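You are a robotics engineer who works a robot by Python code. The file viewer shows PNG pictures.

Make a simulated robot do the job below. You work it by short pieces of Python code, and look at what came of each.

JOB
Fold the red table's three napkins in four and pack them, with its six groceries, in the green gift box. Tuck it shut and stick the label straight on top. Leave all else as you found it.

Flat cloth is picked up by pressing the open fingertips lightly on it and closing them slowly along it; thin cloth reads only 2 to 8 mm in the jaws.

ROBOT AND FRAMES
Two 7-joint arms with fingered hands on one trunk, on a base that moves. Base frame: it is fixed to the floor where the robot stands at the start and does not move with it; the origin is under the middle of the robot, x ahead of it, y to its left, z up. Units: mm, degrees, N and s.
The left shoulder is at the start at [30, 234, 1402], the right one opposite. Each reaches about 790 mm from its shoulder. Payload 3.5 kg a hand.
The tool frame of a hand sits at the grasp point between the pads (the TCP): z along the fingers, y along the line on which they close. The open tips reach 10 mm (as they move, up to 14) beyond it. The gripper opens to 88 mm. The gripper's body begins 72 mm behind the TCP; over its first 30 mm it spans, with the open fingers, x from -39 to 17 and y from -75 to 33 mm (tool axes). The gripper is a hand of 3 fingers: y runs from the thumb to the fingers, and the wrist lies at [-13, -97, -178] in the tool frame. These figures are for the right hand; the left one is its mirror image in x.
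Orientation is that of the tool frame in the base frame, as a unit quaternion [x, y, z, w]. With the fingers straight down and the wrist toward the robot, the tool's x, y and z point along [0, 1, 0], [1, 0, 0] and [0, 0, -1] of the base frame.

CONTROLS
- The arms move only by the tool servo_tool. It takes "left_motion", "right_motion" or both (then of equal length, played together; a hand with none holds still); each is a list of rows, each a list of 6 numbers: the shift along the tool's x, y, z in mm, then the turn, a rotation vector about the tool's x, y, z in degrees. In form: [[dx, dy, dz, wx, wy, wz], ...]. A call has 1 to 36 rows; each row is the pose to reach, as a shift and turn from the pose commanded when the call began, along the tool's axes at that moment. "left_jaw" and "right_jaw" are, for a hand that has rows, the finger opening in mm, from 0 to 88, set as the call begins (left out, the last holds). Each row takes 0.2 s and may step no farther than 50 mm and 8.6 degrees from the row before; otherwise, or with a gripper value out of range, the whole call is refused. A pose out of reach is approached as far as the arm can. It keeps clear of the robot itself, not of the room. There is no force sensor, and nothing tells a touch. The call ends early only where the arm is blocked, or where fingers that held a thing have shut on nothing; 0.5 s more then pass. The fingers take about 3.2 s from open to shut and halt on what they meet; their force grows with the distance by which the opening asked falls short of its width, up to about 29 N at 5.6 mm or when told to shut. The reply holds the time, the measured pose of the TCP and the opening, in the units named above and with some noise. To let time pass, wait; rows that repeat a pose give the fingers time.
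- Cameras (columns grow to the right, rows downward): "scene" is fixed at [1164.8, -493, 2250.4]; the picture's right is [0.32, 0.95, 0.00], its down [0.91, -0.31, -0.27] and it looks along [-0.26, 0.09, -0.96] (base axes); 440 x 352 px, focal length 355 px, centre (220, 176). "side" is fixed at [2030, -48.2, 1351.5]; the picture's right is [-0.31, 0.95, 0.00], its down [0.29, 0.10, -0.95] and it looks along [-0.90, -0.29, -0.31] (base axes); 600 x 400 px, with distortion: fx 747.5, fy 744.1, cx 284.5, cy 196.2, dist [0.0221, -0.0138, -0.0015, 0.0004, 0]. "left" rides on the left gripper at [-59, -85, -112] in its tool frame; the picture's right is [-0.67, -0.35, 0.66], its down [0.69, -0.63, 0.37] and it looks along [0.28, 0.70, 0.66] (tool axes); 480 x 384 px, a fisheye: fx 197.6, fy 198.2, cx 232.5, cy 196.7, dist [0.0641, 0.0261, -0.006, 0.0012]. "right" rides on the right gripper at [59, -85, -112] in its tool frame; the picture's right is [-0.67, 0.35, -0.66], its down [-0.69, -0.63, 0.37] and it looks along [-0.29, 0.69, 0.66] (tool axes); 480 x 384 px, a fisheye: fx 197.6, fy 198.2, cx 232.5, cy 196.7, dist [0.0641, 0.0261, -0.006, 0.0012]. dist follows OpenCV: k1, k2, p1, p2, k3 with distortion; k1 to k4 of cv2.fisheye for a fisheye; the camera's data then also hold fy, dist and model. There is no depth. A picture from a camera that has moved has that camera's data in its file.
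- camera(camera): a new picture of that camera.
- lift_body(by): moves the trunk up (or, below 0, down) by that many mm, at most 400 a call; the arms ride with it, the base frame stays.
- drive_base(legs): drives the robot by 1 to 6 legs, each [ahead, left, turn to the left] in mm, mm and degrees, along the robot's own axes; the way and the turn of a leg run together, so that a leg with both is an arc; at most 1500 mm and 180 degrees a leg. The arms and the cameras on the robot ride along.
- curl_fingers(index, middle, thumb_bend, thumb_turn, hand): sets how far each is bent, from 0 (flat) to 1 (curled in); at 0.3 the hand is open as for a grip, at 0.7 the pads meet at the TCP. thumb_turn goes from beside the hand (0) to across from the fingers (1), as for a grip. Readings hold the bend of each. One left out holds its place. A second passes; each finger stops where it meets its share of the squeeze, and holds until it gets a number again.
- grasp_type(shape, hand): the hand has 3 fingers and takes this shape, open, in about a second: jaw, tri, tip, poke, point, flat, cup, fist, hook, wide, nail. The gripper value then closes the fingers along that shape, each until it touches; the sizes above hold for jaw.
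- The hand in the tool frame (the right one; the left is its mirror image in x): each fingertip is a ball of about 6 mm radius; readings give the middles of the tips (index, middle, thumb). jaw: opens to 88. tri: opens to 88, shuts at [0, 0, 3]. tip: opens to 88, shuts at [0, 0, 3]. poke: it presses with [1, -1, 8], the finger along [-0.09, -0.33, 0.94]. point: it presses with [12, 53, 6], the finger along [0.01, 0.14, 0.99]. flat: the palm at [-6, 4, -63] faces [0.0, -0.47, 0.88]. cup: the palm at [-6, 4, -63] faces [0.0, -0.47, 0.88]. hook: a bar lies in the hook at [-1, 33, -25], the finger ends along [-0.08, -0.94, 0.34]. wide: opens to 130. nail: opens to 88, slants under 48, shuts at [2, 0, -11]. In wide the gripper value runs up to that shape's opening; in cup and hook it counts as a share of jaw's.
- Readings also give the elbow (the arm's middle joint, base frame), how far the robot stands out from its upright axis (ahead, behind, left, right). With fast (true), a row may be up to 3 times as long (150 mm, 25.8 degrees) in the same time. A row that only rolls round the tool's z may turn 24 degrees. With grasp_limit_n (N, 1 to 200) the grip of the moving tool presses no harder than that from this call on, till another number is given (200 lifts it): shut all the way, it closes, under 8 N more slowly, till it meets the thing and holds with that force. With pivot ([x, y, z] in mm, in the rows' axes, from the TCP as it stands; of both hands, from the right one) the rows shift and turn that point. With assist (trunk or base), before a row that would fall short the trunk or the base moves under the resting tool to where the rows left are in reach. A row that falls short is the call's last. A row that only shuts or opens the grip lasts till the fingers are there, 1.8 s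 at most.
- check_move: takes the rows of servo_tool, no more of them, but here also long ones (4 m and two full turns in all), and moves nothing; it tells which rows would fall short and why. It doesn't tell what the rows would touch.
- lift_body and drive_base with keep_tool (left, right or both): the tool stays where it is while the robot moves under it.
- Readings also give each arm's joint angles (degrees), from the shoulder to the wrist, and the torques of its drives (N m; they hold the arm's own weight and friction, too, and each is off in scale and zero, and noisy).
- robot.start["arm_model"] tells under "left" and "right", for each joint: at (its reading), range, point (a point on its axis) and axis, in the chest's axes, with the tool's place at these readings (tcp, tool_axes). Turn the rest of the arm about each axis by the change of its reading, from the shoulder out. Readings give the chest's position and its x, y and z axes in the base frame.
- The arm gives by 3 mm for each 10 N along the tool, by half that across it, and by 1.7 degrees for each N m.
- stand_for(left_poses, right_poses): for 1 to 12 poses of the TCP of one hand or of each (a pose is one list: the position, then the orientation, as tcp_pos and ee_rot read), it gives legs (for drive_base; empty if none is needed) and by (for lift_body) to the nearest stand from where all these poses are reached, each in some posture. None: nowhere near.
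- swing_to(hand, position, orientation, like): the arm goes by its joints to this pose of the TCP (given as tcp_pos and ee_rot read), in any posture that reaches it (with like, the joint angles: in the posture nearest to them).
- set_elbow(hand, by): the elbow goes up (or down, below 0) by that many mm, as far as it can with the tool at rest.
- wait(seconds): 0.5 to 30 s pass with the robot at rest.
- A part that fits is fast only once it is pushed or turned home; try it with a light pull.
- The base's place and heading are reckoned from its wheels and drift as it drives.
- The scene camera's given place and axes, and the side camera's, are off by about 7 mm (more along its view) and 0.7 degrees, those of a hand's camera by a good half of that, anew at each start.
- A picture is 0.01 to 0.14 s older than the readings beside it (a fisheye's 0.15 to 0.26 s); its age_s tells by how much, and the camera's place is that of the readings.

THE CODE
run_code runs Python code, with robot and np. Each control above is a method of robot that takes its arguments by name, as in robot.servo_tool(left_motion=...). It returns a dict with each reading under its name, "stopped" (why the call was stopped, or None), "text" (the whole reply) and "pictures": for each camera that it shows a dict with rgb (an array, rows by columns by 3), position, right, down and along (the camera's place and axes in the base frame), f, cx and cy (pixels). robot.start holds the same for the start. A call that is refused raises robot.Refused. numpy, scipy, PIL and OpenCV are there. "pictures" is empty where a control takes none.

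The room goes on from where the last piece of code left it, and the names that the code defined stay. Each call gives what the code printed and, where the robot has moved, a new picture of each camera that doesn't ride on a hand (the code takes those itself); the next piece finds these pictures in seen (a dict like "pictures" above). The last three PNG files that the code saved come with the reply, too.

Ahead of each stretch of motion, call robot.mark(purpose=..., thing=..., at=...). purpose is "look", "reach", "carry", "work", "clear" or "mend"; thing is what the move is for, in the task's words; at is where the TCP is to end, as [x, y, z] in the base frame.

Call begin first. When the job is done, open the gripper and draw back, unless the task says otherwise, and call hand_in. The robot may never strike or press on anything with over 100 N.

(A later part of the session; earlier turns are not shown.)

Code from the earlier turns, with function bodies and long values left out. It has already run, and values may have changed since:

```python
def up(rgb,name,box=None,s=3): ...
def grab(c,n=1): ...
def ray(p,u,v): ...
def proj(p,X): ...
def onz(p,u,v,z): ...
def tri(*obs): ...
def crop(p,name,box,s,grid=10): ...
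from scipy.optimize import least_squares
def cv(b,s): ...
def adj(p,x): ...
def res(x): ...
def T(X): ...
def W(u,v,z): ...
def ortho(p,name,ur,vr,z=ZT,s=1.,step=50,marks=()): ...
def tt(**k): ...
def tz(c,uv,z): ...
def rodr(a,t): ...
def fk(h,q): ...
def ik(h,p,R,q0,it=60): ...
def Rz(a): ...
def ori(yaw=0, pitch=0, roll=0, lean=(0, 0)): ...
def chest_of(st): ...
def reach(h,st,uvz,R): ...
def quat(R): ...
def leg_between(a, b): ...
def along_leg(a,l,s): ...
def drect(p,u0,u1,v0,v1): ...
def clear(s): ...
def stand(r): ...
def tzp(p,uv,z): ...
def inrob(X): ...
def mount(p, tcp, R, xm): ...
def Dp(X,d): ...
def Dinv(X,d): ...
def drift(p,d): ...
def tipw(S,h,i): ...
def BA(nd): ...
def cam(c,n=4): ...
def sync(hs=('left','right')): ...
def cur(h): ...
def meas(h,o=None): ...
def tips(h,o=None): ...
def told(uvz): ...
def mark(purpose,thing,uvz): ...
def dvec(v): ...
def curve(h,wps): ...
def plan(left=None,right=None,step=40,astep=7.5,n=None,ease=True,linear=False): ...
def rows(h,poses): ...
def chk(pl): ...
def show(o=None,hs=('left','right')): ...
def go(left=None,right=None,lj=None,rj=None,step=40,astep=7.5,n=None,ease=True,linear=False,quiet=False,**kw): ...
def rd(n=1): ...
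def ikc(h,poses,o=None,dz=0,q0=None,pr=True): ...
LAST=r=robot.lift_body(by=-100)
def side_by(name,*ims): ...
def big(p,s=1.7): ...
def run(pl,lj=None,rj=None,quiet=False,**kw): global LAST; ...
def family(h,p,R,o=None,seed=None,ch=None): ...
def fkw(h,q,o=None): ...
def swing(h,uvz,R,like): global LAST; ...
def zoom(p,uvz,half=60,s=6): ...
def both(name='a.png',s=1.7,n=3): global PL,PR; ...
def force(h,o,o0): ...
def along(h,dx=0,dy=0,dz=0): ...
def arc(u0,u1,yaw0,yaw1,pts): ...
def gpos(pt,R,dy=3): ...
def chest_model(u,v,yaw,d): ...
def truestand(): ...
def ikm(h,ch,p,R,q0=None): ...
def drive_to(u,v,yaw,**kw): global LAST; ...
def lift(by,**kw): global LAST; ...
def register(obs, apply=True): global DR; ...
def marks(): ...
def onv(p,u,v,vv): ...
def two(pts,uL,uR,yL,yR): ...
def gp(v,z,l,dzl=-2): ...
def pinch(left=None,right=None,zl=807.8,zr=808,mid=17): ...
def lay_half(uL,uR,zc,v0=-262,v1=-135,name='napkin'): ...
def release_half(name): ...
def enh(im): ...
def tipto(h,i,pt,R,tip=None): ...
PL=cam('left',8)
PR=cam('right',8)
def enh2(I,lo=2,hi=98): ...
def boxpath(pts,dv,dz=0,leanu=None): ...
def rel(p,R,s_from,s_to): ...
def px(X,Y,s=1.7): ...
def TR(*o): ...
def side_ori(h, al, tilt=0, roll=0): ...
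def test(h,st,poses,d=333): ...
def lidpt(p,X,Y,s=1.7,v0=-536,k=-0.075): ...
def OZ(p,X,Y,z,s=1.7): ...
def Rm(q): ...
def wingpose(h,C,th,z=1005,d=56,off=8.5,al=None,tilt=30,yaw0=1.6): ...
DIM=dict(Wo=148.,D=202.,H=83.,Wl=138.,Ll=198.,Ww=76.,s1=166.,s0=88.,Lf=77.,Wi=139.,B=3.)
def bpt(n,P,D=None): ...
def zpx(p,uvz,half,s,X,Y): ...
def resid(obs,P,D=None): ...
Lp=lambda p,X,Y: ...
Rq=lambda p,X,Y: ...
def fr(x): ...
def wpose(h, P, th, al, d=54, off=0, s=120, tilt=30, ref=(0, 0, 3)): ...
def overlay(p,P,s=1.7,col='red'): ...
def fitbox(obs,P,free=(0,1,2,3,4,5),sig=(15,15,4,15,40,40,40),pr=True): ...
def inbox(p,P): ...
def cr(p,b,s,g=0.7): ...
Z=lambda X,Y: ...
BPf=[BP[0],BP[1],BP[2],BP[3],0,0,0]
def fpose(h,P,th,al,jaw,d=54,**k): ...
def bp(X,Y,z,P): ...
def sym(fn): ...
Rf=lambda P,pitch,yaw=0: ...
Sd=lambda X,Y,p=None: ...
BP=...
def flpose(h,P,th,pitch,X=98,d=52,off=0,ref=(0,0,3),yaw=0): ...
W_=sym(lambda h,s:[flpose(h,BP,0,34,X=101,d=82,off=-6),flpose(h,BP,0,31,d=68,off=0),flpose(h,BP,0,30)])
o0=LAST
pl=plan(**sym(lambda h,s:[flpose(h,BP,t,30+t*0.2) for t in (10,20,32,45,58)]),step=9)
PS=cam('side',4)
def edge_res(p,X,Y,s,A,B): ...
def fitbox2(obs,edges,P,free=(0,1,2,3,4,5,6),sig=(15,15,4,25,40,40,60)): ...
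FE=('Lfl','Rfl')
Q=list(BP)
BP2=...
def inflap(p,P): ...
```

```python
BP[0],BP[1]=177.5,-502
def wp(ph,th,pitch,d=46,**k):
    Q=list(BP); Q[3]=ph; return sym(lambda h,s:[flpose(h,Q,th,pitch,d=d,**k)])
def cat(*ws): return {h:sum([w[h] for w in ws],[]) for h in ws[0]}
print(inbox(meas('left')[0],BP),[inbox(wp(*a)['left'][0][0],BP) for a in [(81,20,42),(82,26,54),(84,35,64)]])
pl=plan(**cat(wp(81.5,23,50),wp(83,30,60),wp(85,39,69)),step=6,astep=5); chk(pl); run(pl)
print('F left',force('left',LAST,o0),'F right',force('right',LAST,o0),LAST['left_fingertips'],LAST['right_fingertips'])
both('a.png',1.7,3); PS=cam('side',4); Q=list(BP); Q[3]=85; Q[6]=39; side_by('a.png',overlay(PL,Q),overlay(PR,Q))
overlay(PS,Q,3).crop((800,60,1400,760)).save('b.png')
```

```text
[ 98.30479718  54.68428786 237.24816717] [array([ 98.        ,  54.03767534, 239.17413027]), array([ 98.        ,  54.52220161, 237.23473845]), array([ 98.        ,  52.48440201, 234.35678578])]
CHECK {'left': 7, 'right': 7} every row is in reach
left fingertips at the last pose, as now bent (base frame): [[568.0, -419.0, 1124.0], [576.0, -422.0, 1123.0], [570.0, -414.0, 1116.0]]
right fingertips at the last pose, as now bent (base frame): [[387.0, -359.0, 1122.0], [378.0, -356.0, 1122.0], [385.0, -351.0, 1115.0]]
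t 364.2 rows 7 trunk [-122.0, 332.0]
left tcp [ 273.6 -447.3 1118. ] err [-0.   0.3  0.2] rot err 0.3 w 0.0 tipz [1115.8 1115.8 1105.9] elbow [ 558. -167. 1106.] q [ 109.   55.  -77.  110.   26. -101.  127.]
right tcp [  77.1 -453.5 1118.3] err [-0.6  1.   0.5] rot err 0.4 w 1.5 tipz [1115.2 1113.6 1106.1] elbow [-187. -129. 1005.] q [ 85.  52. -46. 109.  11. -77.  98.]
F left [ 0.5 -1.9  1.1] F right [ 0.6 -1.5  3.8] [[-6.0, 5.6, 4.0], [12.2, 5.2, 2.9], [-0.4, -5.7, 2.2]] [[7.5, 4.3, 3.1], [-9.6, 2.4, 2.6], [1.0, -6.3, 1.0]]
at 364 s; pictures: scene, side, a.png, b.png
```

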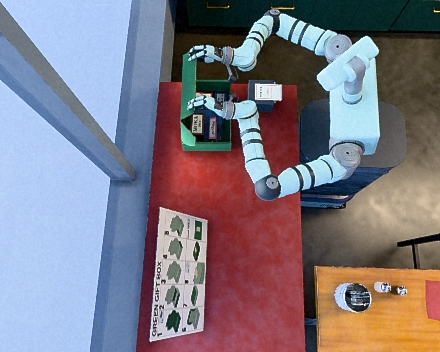

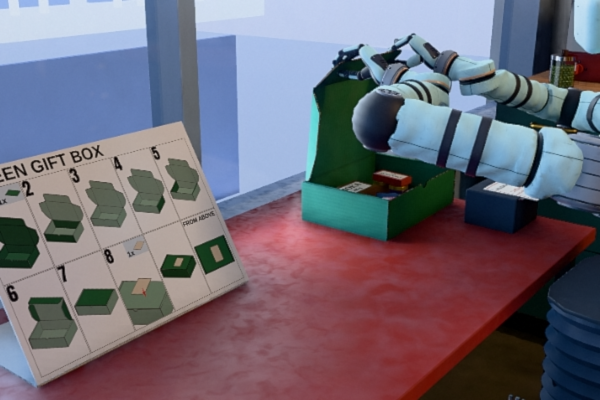

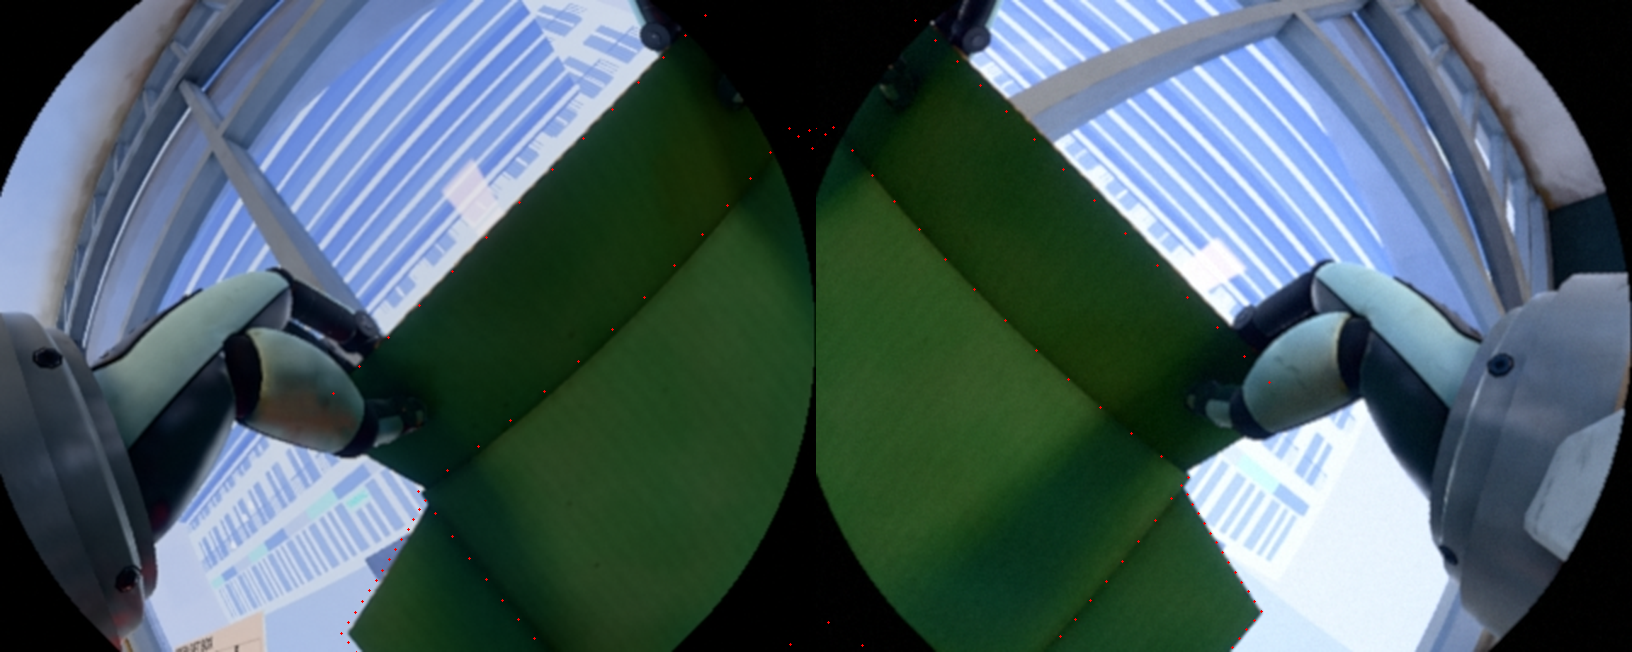

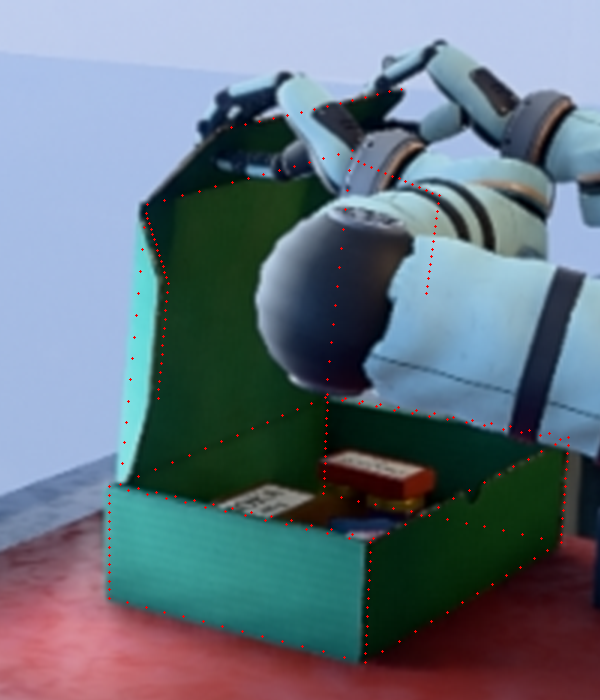

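```python
pl=plan(**cat(wp(87,52,78),wp(88,64,84)),step=7,astep=6); chk(pl); run(pl)
print('F left',force('left',LAST,o0),'F right',force('right',LAST,o0))
def fwp(ph,th,pitch,jaw,d=48): return wp(ph,th,pitch,d=d,off=6.5,ref=(0,jaw/2+6,3))
pl=cat(*[fwp(88,t,p,j,d) for t,p,j,d in [(67,83,3,45),(71,81,9,46),(77,78,15,47),(84,75,21,48),(92,72,27,49),(100,69,30,50),(108,67,30,50),(114,66,30,50),(116,66,30,50)]]); chk(pl); run(pl,lj=30,rj=30)
print('F left',force('left',LAST,o0),'F right',force('right',LAST,o0),LAST['left_fingertips'],LAST['right_fingertips'])
both('a.png',1.7,3); PS=cam('side',4); Q=list(BP); Q[3]=88; Q[6]=116; side_by('a.png',overlay(PL,Q),overlay(PR,Q))
overlay(PS,Q,3).crop((800,60,1400,760)).save('b.png')
```

```text
CHECK {'left': 4, 'right': 4} every row is in reach
left fingertips at the last pose, as now bent (base frame): [[564.0, -415.0, 1109.0], [581.0, -421.0, 1109.0], [570.0, -415.0, 1099.0]]
right fingertips at the last pose, as now bent (base frame): [[391.0, -357.0, 1107.0], [374.0, -351.0, 1106.0], [385.0, -352.0, 1096.0]]
t 365.5 rows 4 trunk [-122.0, 332.0]
left tcp [ 271.7 -446.3 1104.8] err [-1.9  1.   1.1] rot err 0.0 w 0.0 tipz [1102.2 1102.7 1092.2] elbow [ 551. -174. 1075.] q [ 104.   52.  -82.  107.    6. -106.  136.]
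right tcp [  77.3 -452.5 1104.1] err [-0.4  1.7  0.4] rot err 0.3 w 1.5 tipz [1101.4 1101.6 1093.2] elbow [-186. -123.  969.] q [ 78.  50. -50. 107. -19. -71. 111.]
F left [-3.9 -1.6  3.6] F right [ 4.1 -4.1  8.1]
CHECK {'left': 9, 'right': 9} every row is in reach
left fingertips at the last pose, as now bent (base frame): [[572.0, -403.0, 1052.0], [585.0, -407.0, 1052.0], [577.0, -400.0, 1043.0]]
right fingertips at the last pose, as now bent (base frame): [[390.0, -342.0, 1051.0], [379.0, -339.0, 1051.0], [390.0, -337.0, 1044.0]]
t 367.7 rows 9 trunk [-122.0, 332.0]
left tcp [ 273.3 -431.1 1049.4] err [0.2 1.3 0.5] rot err 0.2 w 28.1 tipz [1060.8 1061.1 1022.2] elbow [ 559. -172. 1069.] q [ 102.   53.  -79.  114.   24. -108.  132.]
right tcp [  75.9 -437.5 1050.1] err [-1.3  1.9  1.2] rot err 0.3 w 30.8 tipz [1060.2 1063.6 1022.6] elbow [-196. -116.  966.] q [ 76.  52. -48. 114.   5. -79. 101.]
F left [-0.7 -4.4  3.8] F right [ 1.6 -5.9  9.8] [[-6.1, 20.3, 2.9], [7.6, 20.3, 2.1], [0.0, -22.2, 2.3]] [[6.1, 19.8, 4.9], [-8.9, 23.4, 4.7], [-0.6, -22.4, 2.5]]
at 368 s; pictures: scene, side, a.png, b.png
```

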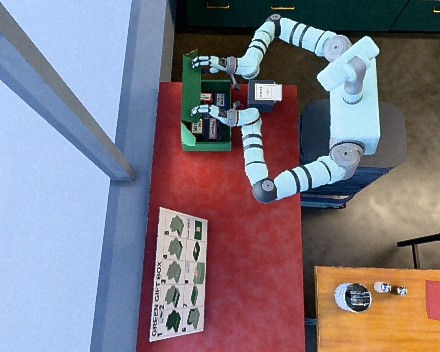

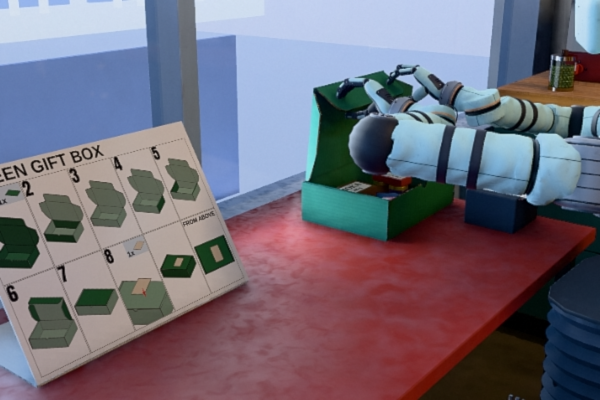

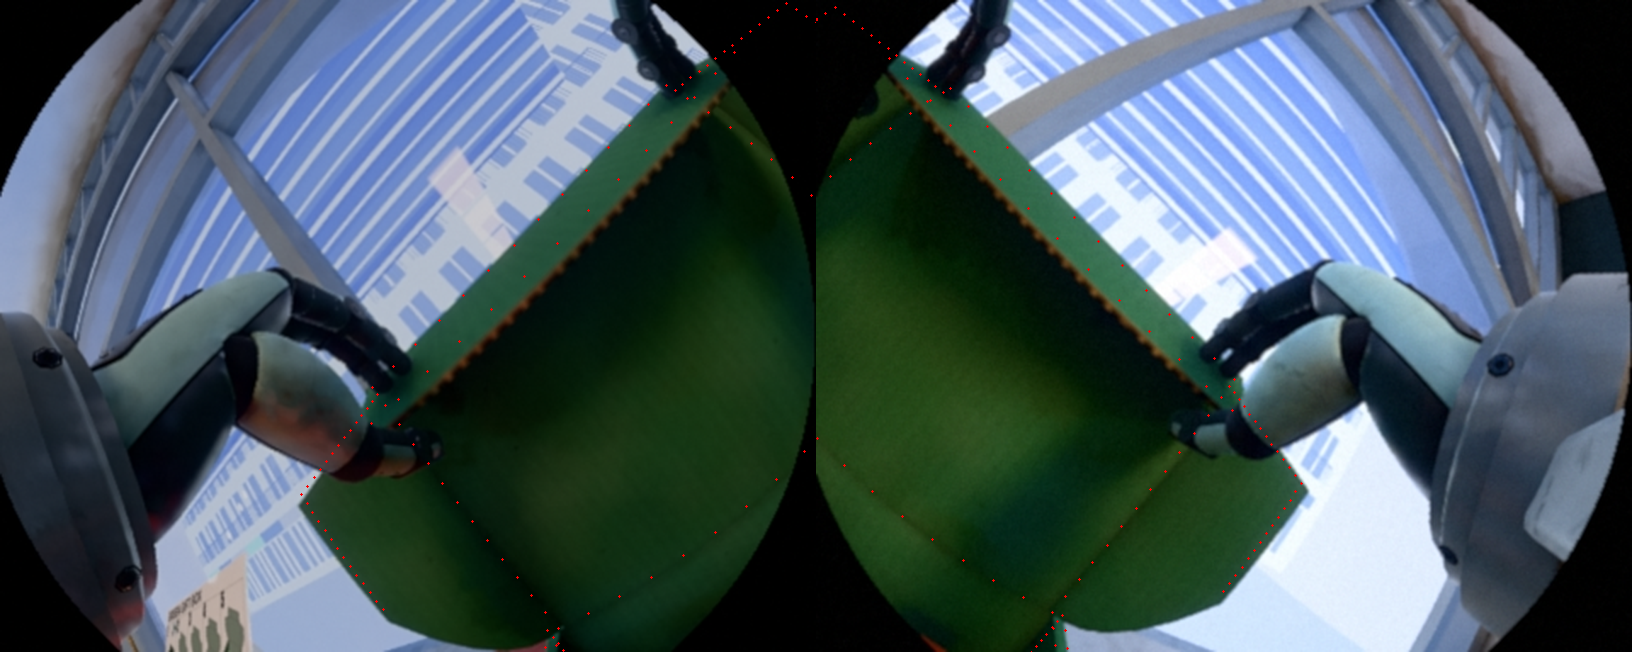

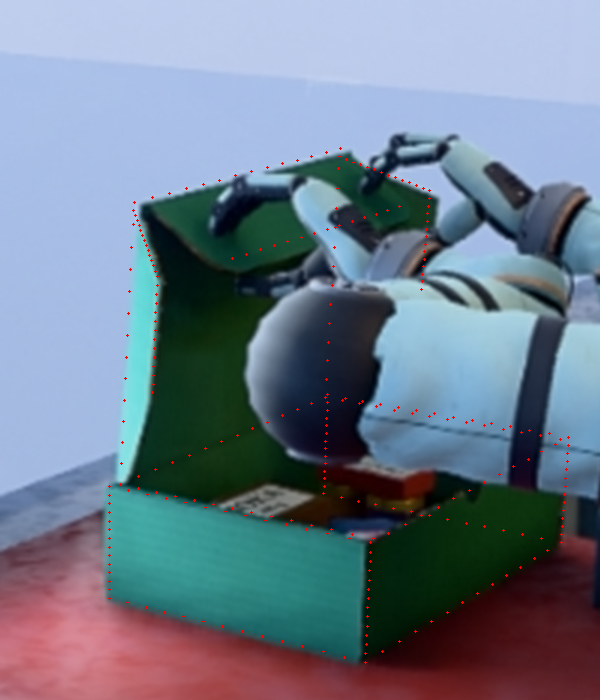

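```python
BP[3]=88.
def tpose(h,P,th,al,d=36,s=152,off=0,tilt=35):
    # closed hand: thumb tip (0,-6,2.5) on the wing's outer face
    return wpose(h,P,th,al,d=d,off=off+7,s=s,tilt=tilt,ref=(0,-6,2.5))
mark('reach','wings of the lid',tpose('right',BP,46,3,off=10)[0])
pl=plan(**cat(fwp(88,100,66,30,52),fwp(88,82,66,30,56),fwp(88,68,64,30,70),fwp(88,66,58,30,104)),step=22); chk(pl); run(pl,quiet=True)
W_=sym(lambda h,s:[(bp(s*165,125,1098,BP),ori(BP[2]-s*4,38,-s*22)),(bp(s*232,85,1065,BP),Rz(BP[2])@side_ori(h,12,45)),(bp(s*228,28,1048,BP),Rz(BP[2])@side_ori(h,6,36)),tpose(h,BP,46,4,off=22)])
pl=plan(**W_,step=30); chk(pl); print(np.round([inbox(p,BP) for p,R in pl['left']]))
run(pl,lj=0,rj=0,grasp_limit_n=10)
print(LAST['left_fingertips'],LAST['right_fingertips'])
both('a.png',1.7,3); PS=cam('side',4); Q=list(BP); Q[6]=72; side_by('a.png',overlay(PL,Q),overlay(PR,Q))
overlay(PS,Q,3).crop((800,60,1400,760)).save('b.png')
```

```text
CHECK {'left': 6, 'right': 6} every row is in reach
left fingertips at the last pose, as now bent (base frame): [[581.0, -365.0, 1130.0], [595.0, -369.0, 1128.0], [593.0, -345.0, 1094.0]]
right fingertips at the last pose, as now bent (base frame): [[405.0, -305.0, 1128.0], [391.0, -303.0, 1130.0], [407.0, -283.0, 1094.0]]
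CHECK {'left': 15, 'right': 15} every row is in reach
left fingertips at the last pose, as now bent (base frame): [[629.0, -505.0, 1041.0], [637.0, -506.0, 1028.0], [642.0, -465.0, 1037.0]]
right fingertips at the last pose, as now bent (base frame): [[283.0, -390.0, 1040.0], [275.0, -386.0, 1029.0], [295.0, -349.0, 1038.0]]
[[108. 117. 227.]
 [124. 122. 224.]
 [140. 124. 220.]
 [155. 125. 216.]
 [169. 125. 212.]
 [184. 122. 207.]
 [199. 117. 202.]
 [213. 111. 197.]
 [225. 102. 191.]
 [231.  92. 184.]
 [232.  77. 177.]
 [230.  44. 168.]
 [223.  20. 160.]
 [201.   8. 155.]
 [186.   4. 153.]]
t 373.3 rows 15 trunk [-122.0, 332.0]
left tcp [ 363.8 -491.1 1038.2] err [0.2 0.1 0.1] rot err 0.3 w 0.0 tipz [1035.4 1022.3 1030.2] elbow [ 636. -123. 1075.] q [ 95.  69. -60.  78. 116. -46.  66.]
right tcp [  -9.4 -504.6 1038.1] err [-0.5 -0.1 -0. ] rot err 0.3 w 0.0 tipz [1035.  1022.9 1030.5] elbow [-189. -131. 1029.] q [ 89.  53. -33.  56. 119. -71.  52.]
[[-5.6, 5.1, 2.5], [9.7, 2.5, 3.5], [0.3, -3.0, 3.0]] [[6.1, 3.5, 3.7], [-9.1, 2.7, 3.1], [0.1, -3.6, 2.9]]
at 376 s; pictures: scene, side, a.png, b.png
```

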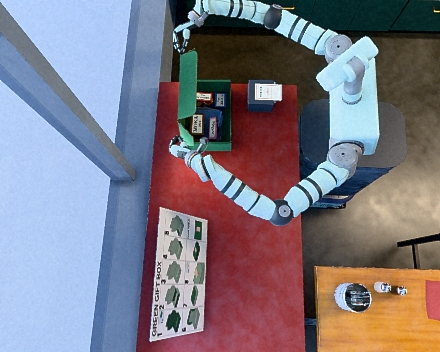

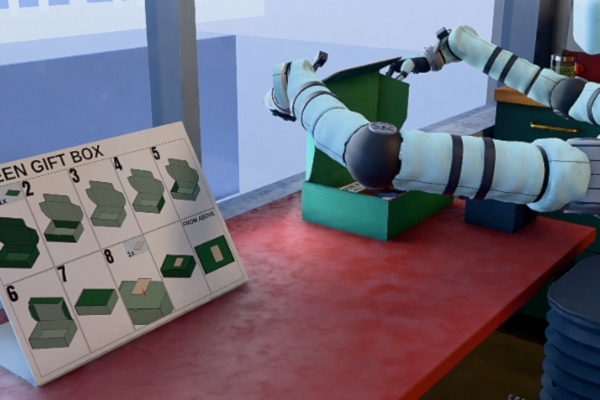

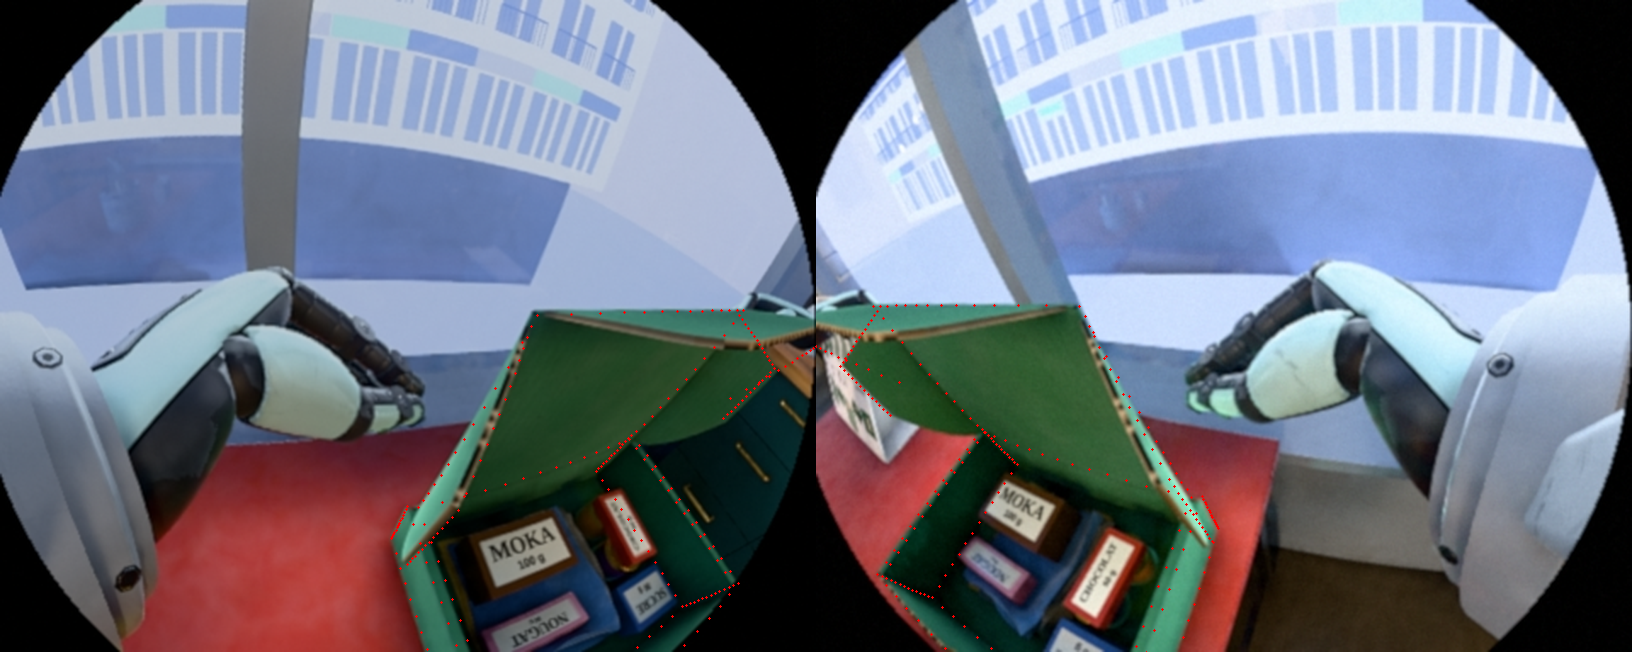

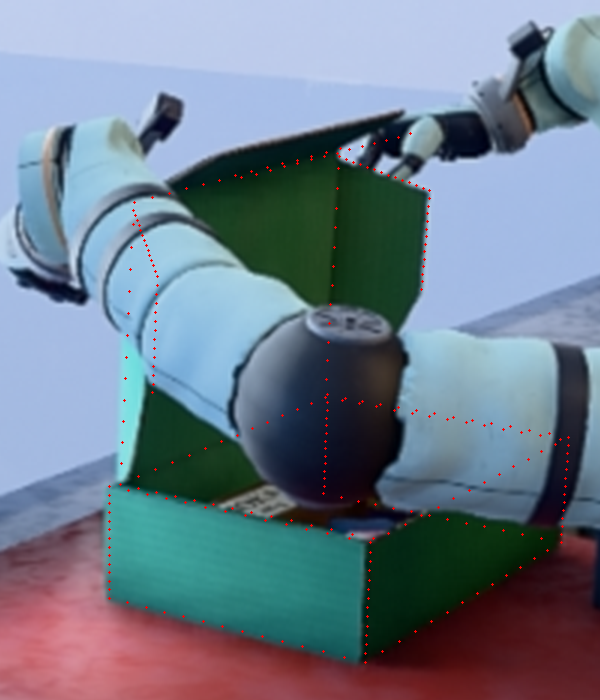

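```python
Q=list(BP); Q[6]=52
BP=fitbox2([('Llc',Lp(PL,533,312)),('Lw1',Lp(PL,455,508)),('Lw0',Lp(PL,403,560)),('Rhi',Lp(PL,637,445)),('Rlc',Rq(PR,1079,307)),('Rw1',Rq(PR,1157,485)),('Rw0',Rq(PR,1210,543)),('Lhi',Rq(PR,983,434)),('Lft',Rq(PR,881,574)),('Lbb',Sd(109,601)),('Lbt',Sd(110,486)),('Lft',Sd(370,542)),('Lfb',Sd(366,661)),('Rlc',Sd(339,157)),('Rw1',Sd(428,194))],[(FE,Sd(300,135)),(FE,Sd(380,116))],Q)
def tpose(h,P,th,al,d=36,s=152,off=0,tilt=35):
    return wpose(h,P,th,al,d=d,off=off+6.5,s=s,tilt=tilt,ref=(0,-3,3))
o0=LAST
mark('work','fold both wings in',tpose('right',BP,95,15)[0])
W_=sym(lambda h,s:[tpose(h,BP,t,a_,off=o) for t,a_,o in [(46,4,8),(52,5,0),(66,8,0),(80,11,0),(96,14,0)]])
pl=plan(**W_,step=9); chk(pl); run(pl)
print('F left',force('left',LAST,o0),'F right',force('right',LAST,o0),LAST['left_fingertips'],LAST['right_fingertips'])
both('a.png',1.7,3); PS=cam('side',4); Q=list(BP); Q[4]=Q[5]=93; side_by('a.png',overlay(PL,Q),overlay(PR,Q))
overlay(PS,Q,3).crop((800,60,1400,760)).save('b.png')
```

```text
fit [178.1, -501.2, 1.7, 88.4, 47.2, 45.1, 58.3] res [ 0.7  0.8 -0.6 -0.7  1.3  1.7 -4.2 -2.8 -0.4 -0.4  0.9 -0.7 -3.1  1.6
  0.9 -0.8 -2.2  0.  -0.1 -0.9 -0.3  0.2 -0.2  0.6 -0.6  0.7  0.3 -2.7
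  1.1 -1.  -0.   0. ]
CHECK {'left': 8, 'right': 8} every row is in reach
left fingertips at the last pose, as now bent (base frame): [[605.0, -445.0, 1041.0], [613.0, -443.0, 1028.0], [609.0, -438.0, 1036.0]]
right fingertips at the last pose, as now bent (base frame): [[342.0, -354.0, 1040.0], [334.0, -349.0, 1028.0], [341.0, -345.0, 1035.0]]
t 378.0 rows 8 trunk [-122.0, 332.0]
left tcp [ 326.6 -459.6 1038.3] err [ 5.4 -1.3  0.7] rot err 0.5 w 0.0 tipz [1035.5 1023.1 1030.4] elbow [ 644. -111. 1102.] q [103.  74. -70.  97.  85. -43. 109.]
right tcp [  26.4 -468.4 1036.9] err [-6.3 -1.5 -0.7] rot err 0.6 w 0.0 tipz [1033.9 1021.7 1028.7] elbow [-232.  -99. 1031.] q [ 85.  64. -41.  84.  99. -57.  83.]
F left [15.6  6.1  1.1] F right [-13.8   2.   -1.3] [[-5.6, 5.1, 2.5], [9.1, 2.1, 3.1], [0.8, -0.6, 2.1]] [[5.6, 0.1, 2.8], [-9.1, 2.7, 3.1], [-1.3, -1.8, 2.0]]
at 378 s; pictures: scene, side, a.png, b.png
```

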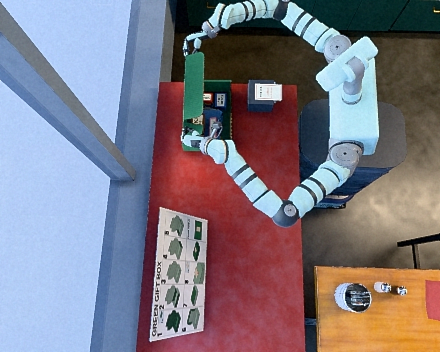

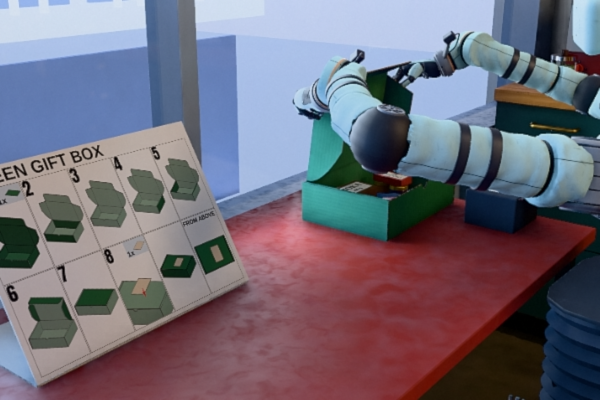

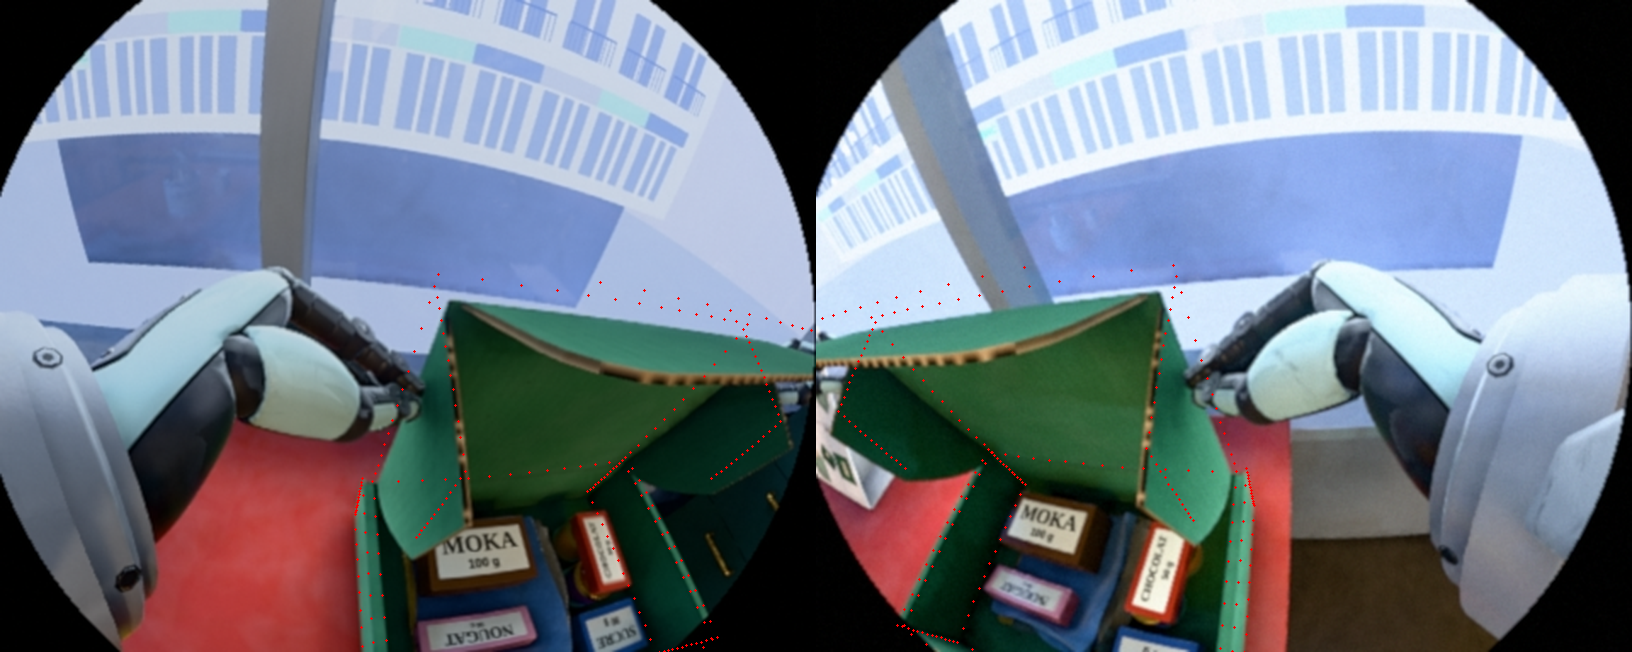

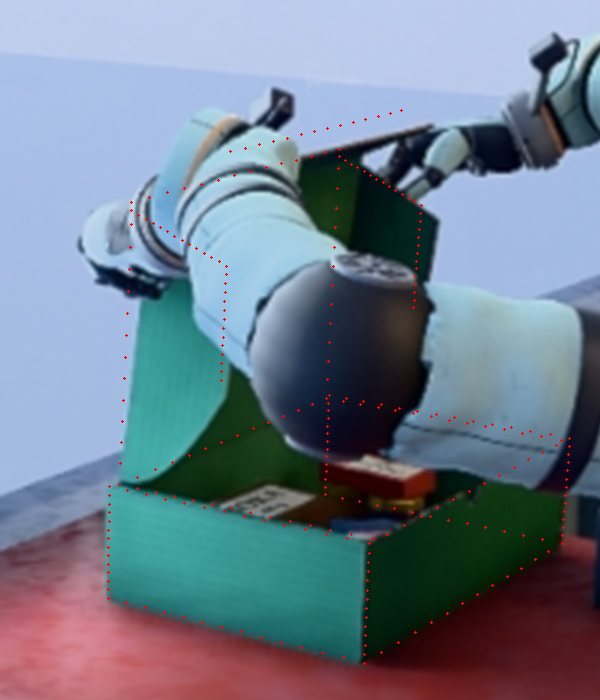

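```python
Q=list(BP); Q[3]=83; Q[4]=Q[5]=88; Q[6]=55
BP=fitbox2([('Llc',Lp(PL,450,301)),('Lw1',Lp(PL,467,525)),('Lw0',Lp(PL,413,558)),('Rw1',Lp(PL,792,447)),('Rlc',Rq(PR,1160,293)),('Rw1',Rq(PR,1142,508)),('Rw0',Rq(PR,1199,543)),('Lw1',Rq(PR,834,430)),('Lbb',Sd(109,601)),('Lbt',Sd(110,486)),('Lft',Sd(368,541)),('Lfb',Sd(365,660)),('Rw1',Sd(438,221))],[(FE,Sd(340,148)),(FE,Sd(400,133)),(FE,Lp(PL,720,381)),(FE,Rq(PR,900,361))],Q)
def inwing(h,p,P):
    sg=1 if h=='left' else -1; t=np.radians(P[4 if sg>0 else 5]); ph=np.radians(P[3]); e=np.array([0,np.cos(ph),np.sin(ph)]); nin=np.array([0,np.sin(ph),-np.cos(ph)]); X=np.array([sg,0,0.])
    q=inbox(p,P)-X*DIM['Wl']; return np.round([q@e,q@(X*np.cos(t)+nin*np.sin(t)),q@(X*np.sin(t)-nin*np.cos(t))],1)
for h in ('left','right'): print(h,[inwing(h,t,BP).tolist() for t in tips(h)])
both('c.png',1.7,5)
side_by('a.png',cr(PL,(190,250,310,384),6),cr(PR,(170,250,290,384),6))
```

```text
fit [177.9, -499.3, 1.3, 82.8, 92.8, 92.0, 60.5] res [-1.2  1.  -0.4 -0.3  0.8 -0.1 -1.7  0.8  1.7  0.7  1.1 -1.8 -2.5  0.8
 -0.9  3.1  0.2 -0.9  0.   0.3  0.4  1.2 -0.4  1.4  1.8 -0.5 -1.2 -1.1
  1.  -0.4]
left [[159.0, 10.0, 9.3], [147.4, 16.0, 16.5], [154.9, 16.9, 12.0]]
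right [[157.8, 12.9, 8.9], [145.6, 13.5, 17.6], [153.0, 16.3, 13.1]]
at 378 s; pictures: c.png, a.png
```

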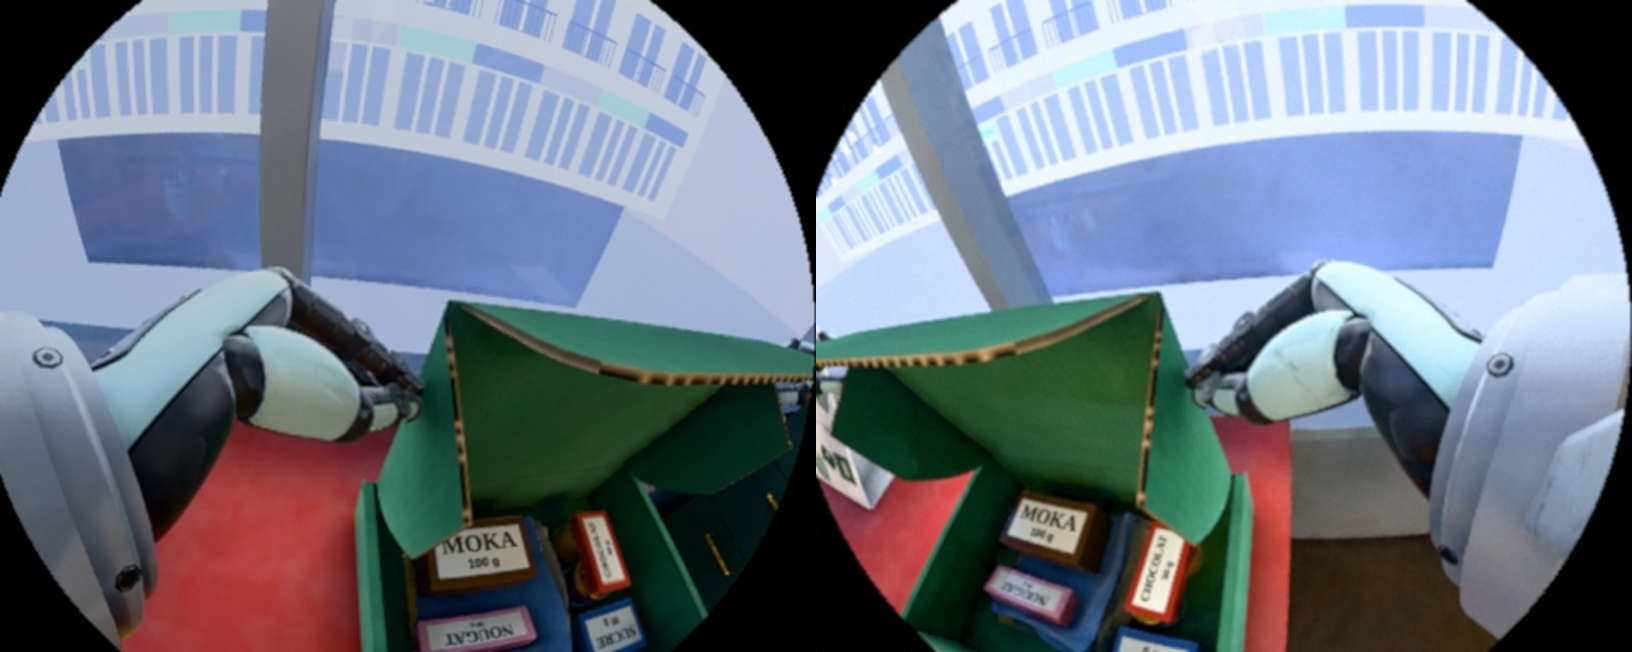

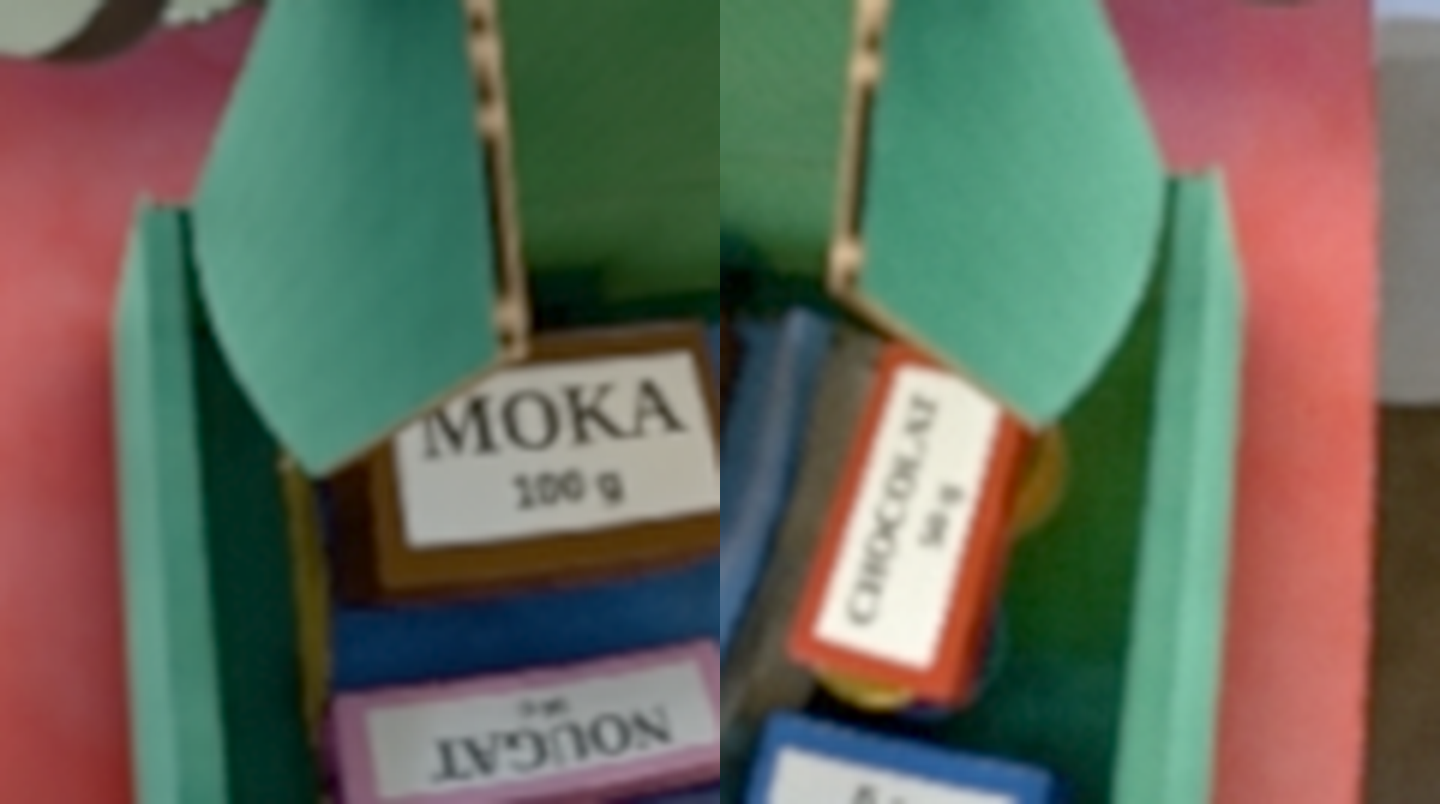

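```python
def hinge_rot(p,P,dphi):
    q=inbox(p,P); a=np.radians(dphi); q=np.array([q[0],q[1]*np.cos(a)-q[2]*np.sin(a),q[1]*np.sin(a)+q[2]*np.cos(a)]); return bpt(q,P)
IDX={h:np.array(LAST[h+'_fingertips'][0]) for h in ('left','right')}
C0={h:(cur(h)[0]+dvec(cur(h)[1]@IDX[h]),cur(h)[1]) for h in IDX}
PH0=BP[3]
def lidway(phs): return sym(lambda h,s:[(hinge_rot(C0[h][0],BP,ph-PH0)-dvec(C0[h][1]@IDX[h]),C0[h][1]) for ph in phs])
mark('work','lower the lid with the wings inside',lidway([27])['right'][0][0])
pl=plan(**lidway([76,68,60,52]),step=13); chk(pl); run(pl)
print('F left',force('left',LAST,o0),'F right',force('right',LAST,o0),LAST['left_fingertips'],LAST['right_fingertips'])
both('a.png',1.7,3); PS=cam('side',4); Q=list(BP); Q[3]=52; side_by('a.png',overlay(PL,Q),overlay(PR,Q))
overlay(PS,Q,3).crop((800,60,1400,760)).save('b.png')
```

```text
CHECK {'left': 8, 'right': 8} every row is in reach
left fingertips at the last pose, as now bent (base frame): [[630.0, -374.0, 1001.0], [639.0, -372.0, 990.0], [635.0, -369.0, 998.0]]
right fingertips at the last pose, as now bent (base frame): [[366.0, -281.0, 1000.0], [358.0, -278.0, 989.0], [363.0, -276.0, 995.0]]
t 380.4 rows 8 trunk [-122.0, 332.0]
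left tcp [ 324.1 -383.  1000.4] err [ 4.6 -0.1  1. ] rot err 0.4 w 0.0 tipz [997.6 984.8 993.7] elbow [ 677.  -76. 1093.] q [ 96.  82. -68. 118.  68. -44. 130.]
right tcp [  26.6 -391.8  998.8] err [-4.6  0.3  0.7] rot err 0.4 w 0.0 tipz [996.6 983.6 991.2] elbow [-278.  -44. 1024.] q [ 73.  75. -38. 107.  90. -50.  95.]
F left [14.8  7.2  3.7] F right [-10.3   3.5   3.3] [[-5.6, 5.1, 2.5], [9.5, 2.7, 3.2], [-0.4, -1.9, 1.8]] [[6.7, 3.0, 2.9], [-9.1, 2.7, 3.1], [-0.7, -2.9, 1.8]]
at 380 s; pictures: scene, side, a.png, b.png
```

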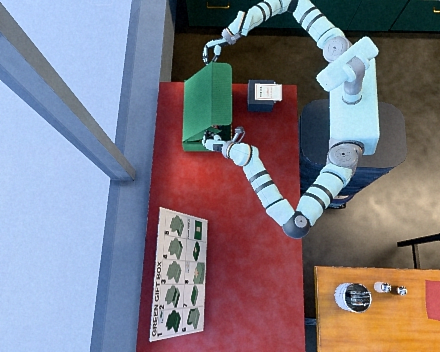

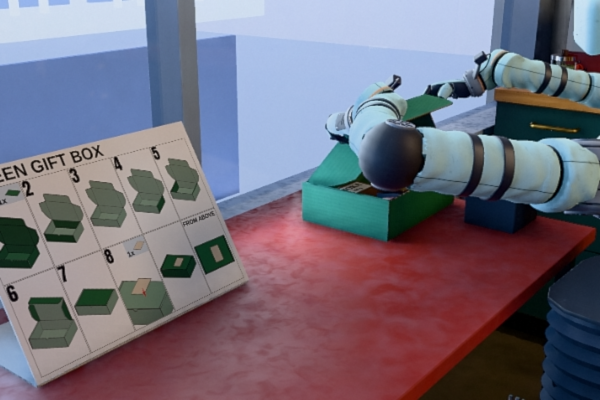

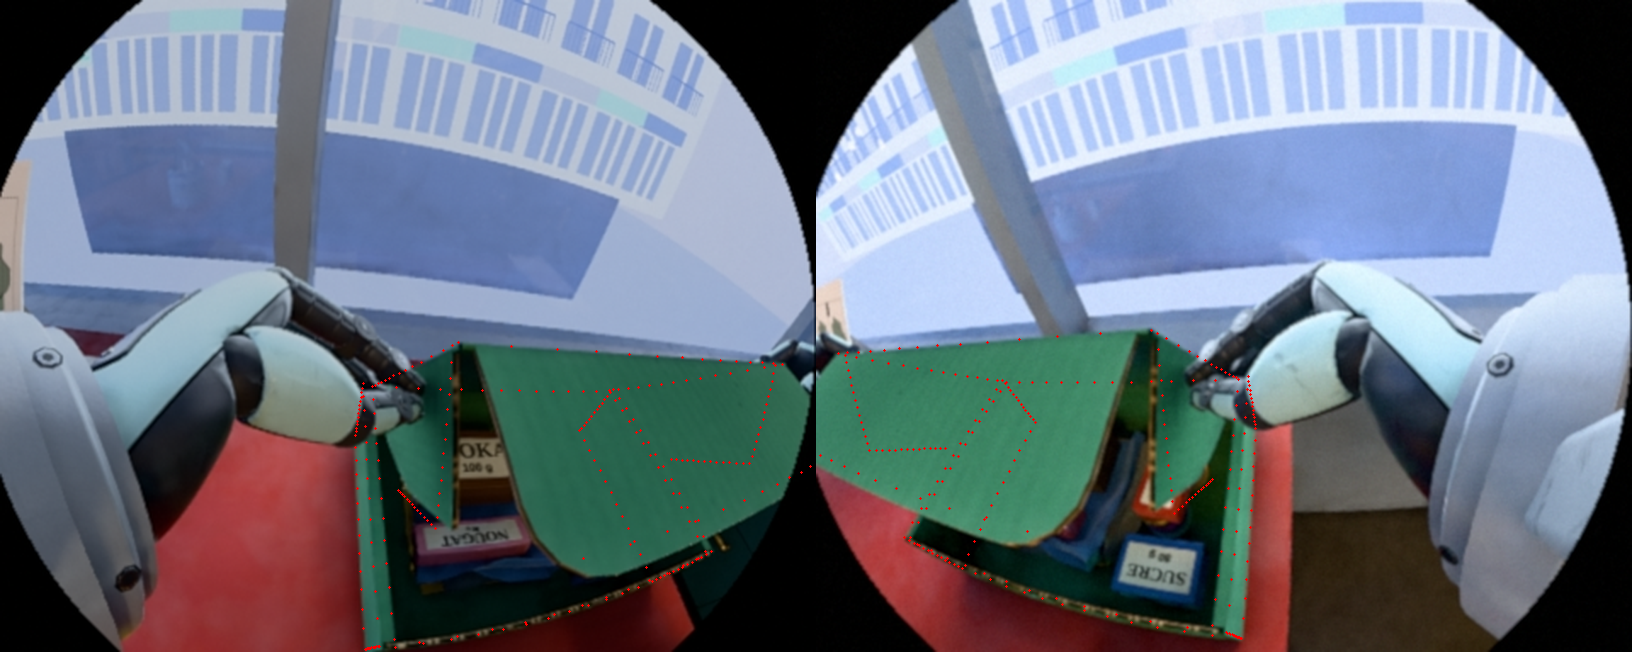

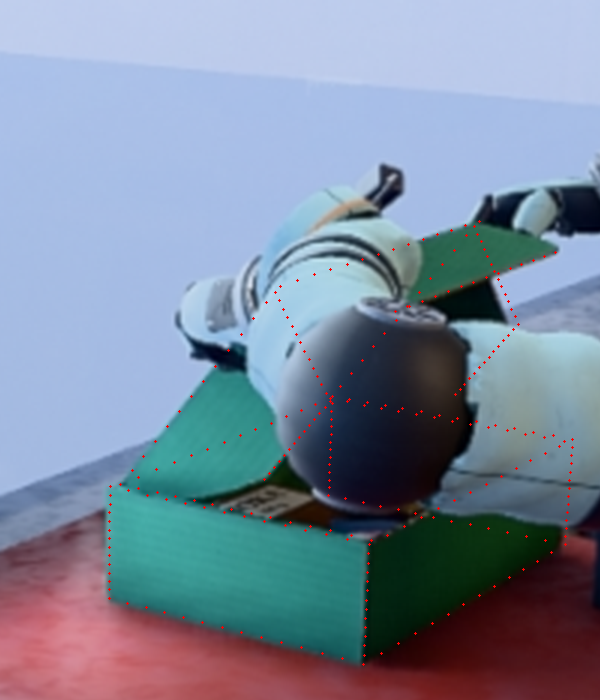

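```python
pl=plan(**lidway([44,36,29,23]),step=13); chk(pl); run(pl)
print('F left',force('left',LAST,o0),'F right',force('right',LAST,o0))
both('a.png',1.7,2); Q=list(BP); Q[3]=23; I1=overlay(PL,Q)
Xb=np.array([np.cos(np.radians(BP[2])),np.sin(np.radians(BP[2])),0])
mark('clear','wings of the lid',cur('right')[0]-Xb*14)
go(**sym(lambda h,s:[(cur(h)[0]+s*Xb*14+[0,0,1],None)]),n=4)
both('a.png',1.7,3); PS=cam('side',4); side_by('a.png',overlay(PL,Q),overlay(PR,Q))
side_by('b.png',I1,overlay(PS,Q,3).crop((800,100,1400,760)))
```

```text
CHECK {'left': 8, 'right': 8} every row is in reach
left fingertips at the last pose, as now bent (base frame): [[645.0, -333.0, 936.0], [654.0, -331.0, 923.0], [649.0, -326.0, 932.0]]
right fingertips at the last pose, as now bent (base frame): [[380.0, -242.0, 933.0], [372.0, -238.0, 921.0], [379.0, -235.0, 928.0]]
t 382.6 rows 8 trunk [-122.0, 332.0]
left tcp [ 322.2 -339.4  934.2] err [3.7 0.  1.5] rot err 0.3 w 0.0 tipz [931.6 918.6 926.2] elbow [ 692.  -63. 1066.] q [ 84.  84. -67. 129.  48. -45. 145.]
right tcp [  27.1 -348.8  931. ] err [-3.1  0.6  0.3] rot err 0.2 w 0.0 tipz [928.5 915.8 922.6] elbow [-298.   -8. 1001.] q [ 59.  78. -37. 118.  75. -41. 102.]
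F left [10.2  3.9  4.5] F right [-2.9 -2.1  1.7]
t 383.7 rows 4 trunk [-122.0, 332.0]
left tcp [ 332.3 -338.5  933.7] err [-0.3  0.6 -0. ] rot err 0.1 w 0.0 tipz [930.1 918.1 925.7] elbow [ 698.  -53. 1068.] q [ 83.  86. -67. 129.  48. -42. 144.]
right tcp [  15.3 -349.9  931. ] err [-0.9 -0.1 -0.7] rot err 0.2 w 0.0 tipz [928.5 915.8 922.6] elbow [-301.   -2. 1006.] q [ 59.  80. -37. 116.  78. -39.  98.]
at 384 s; pictures: scene, side, a.png, b.png
```

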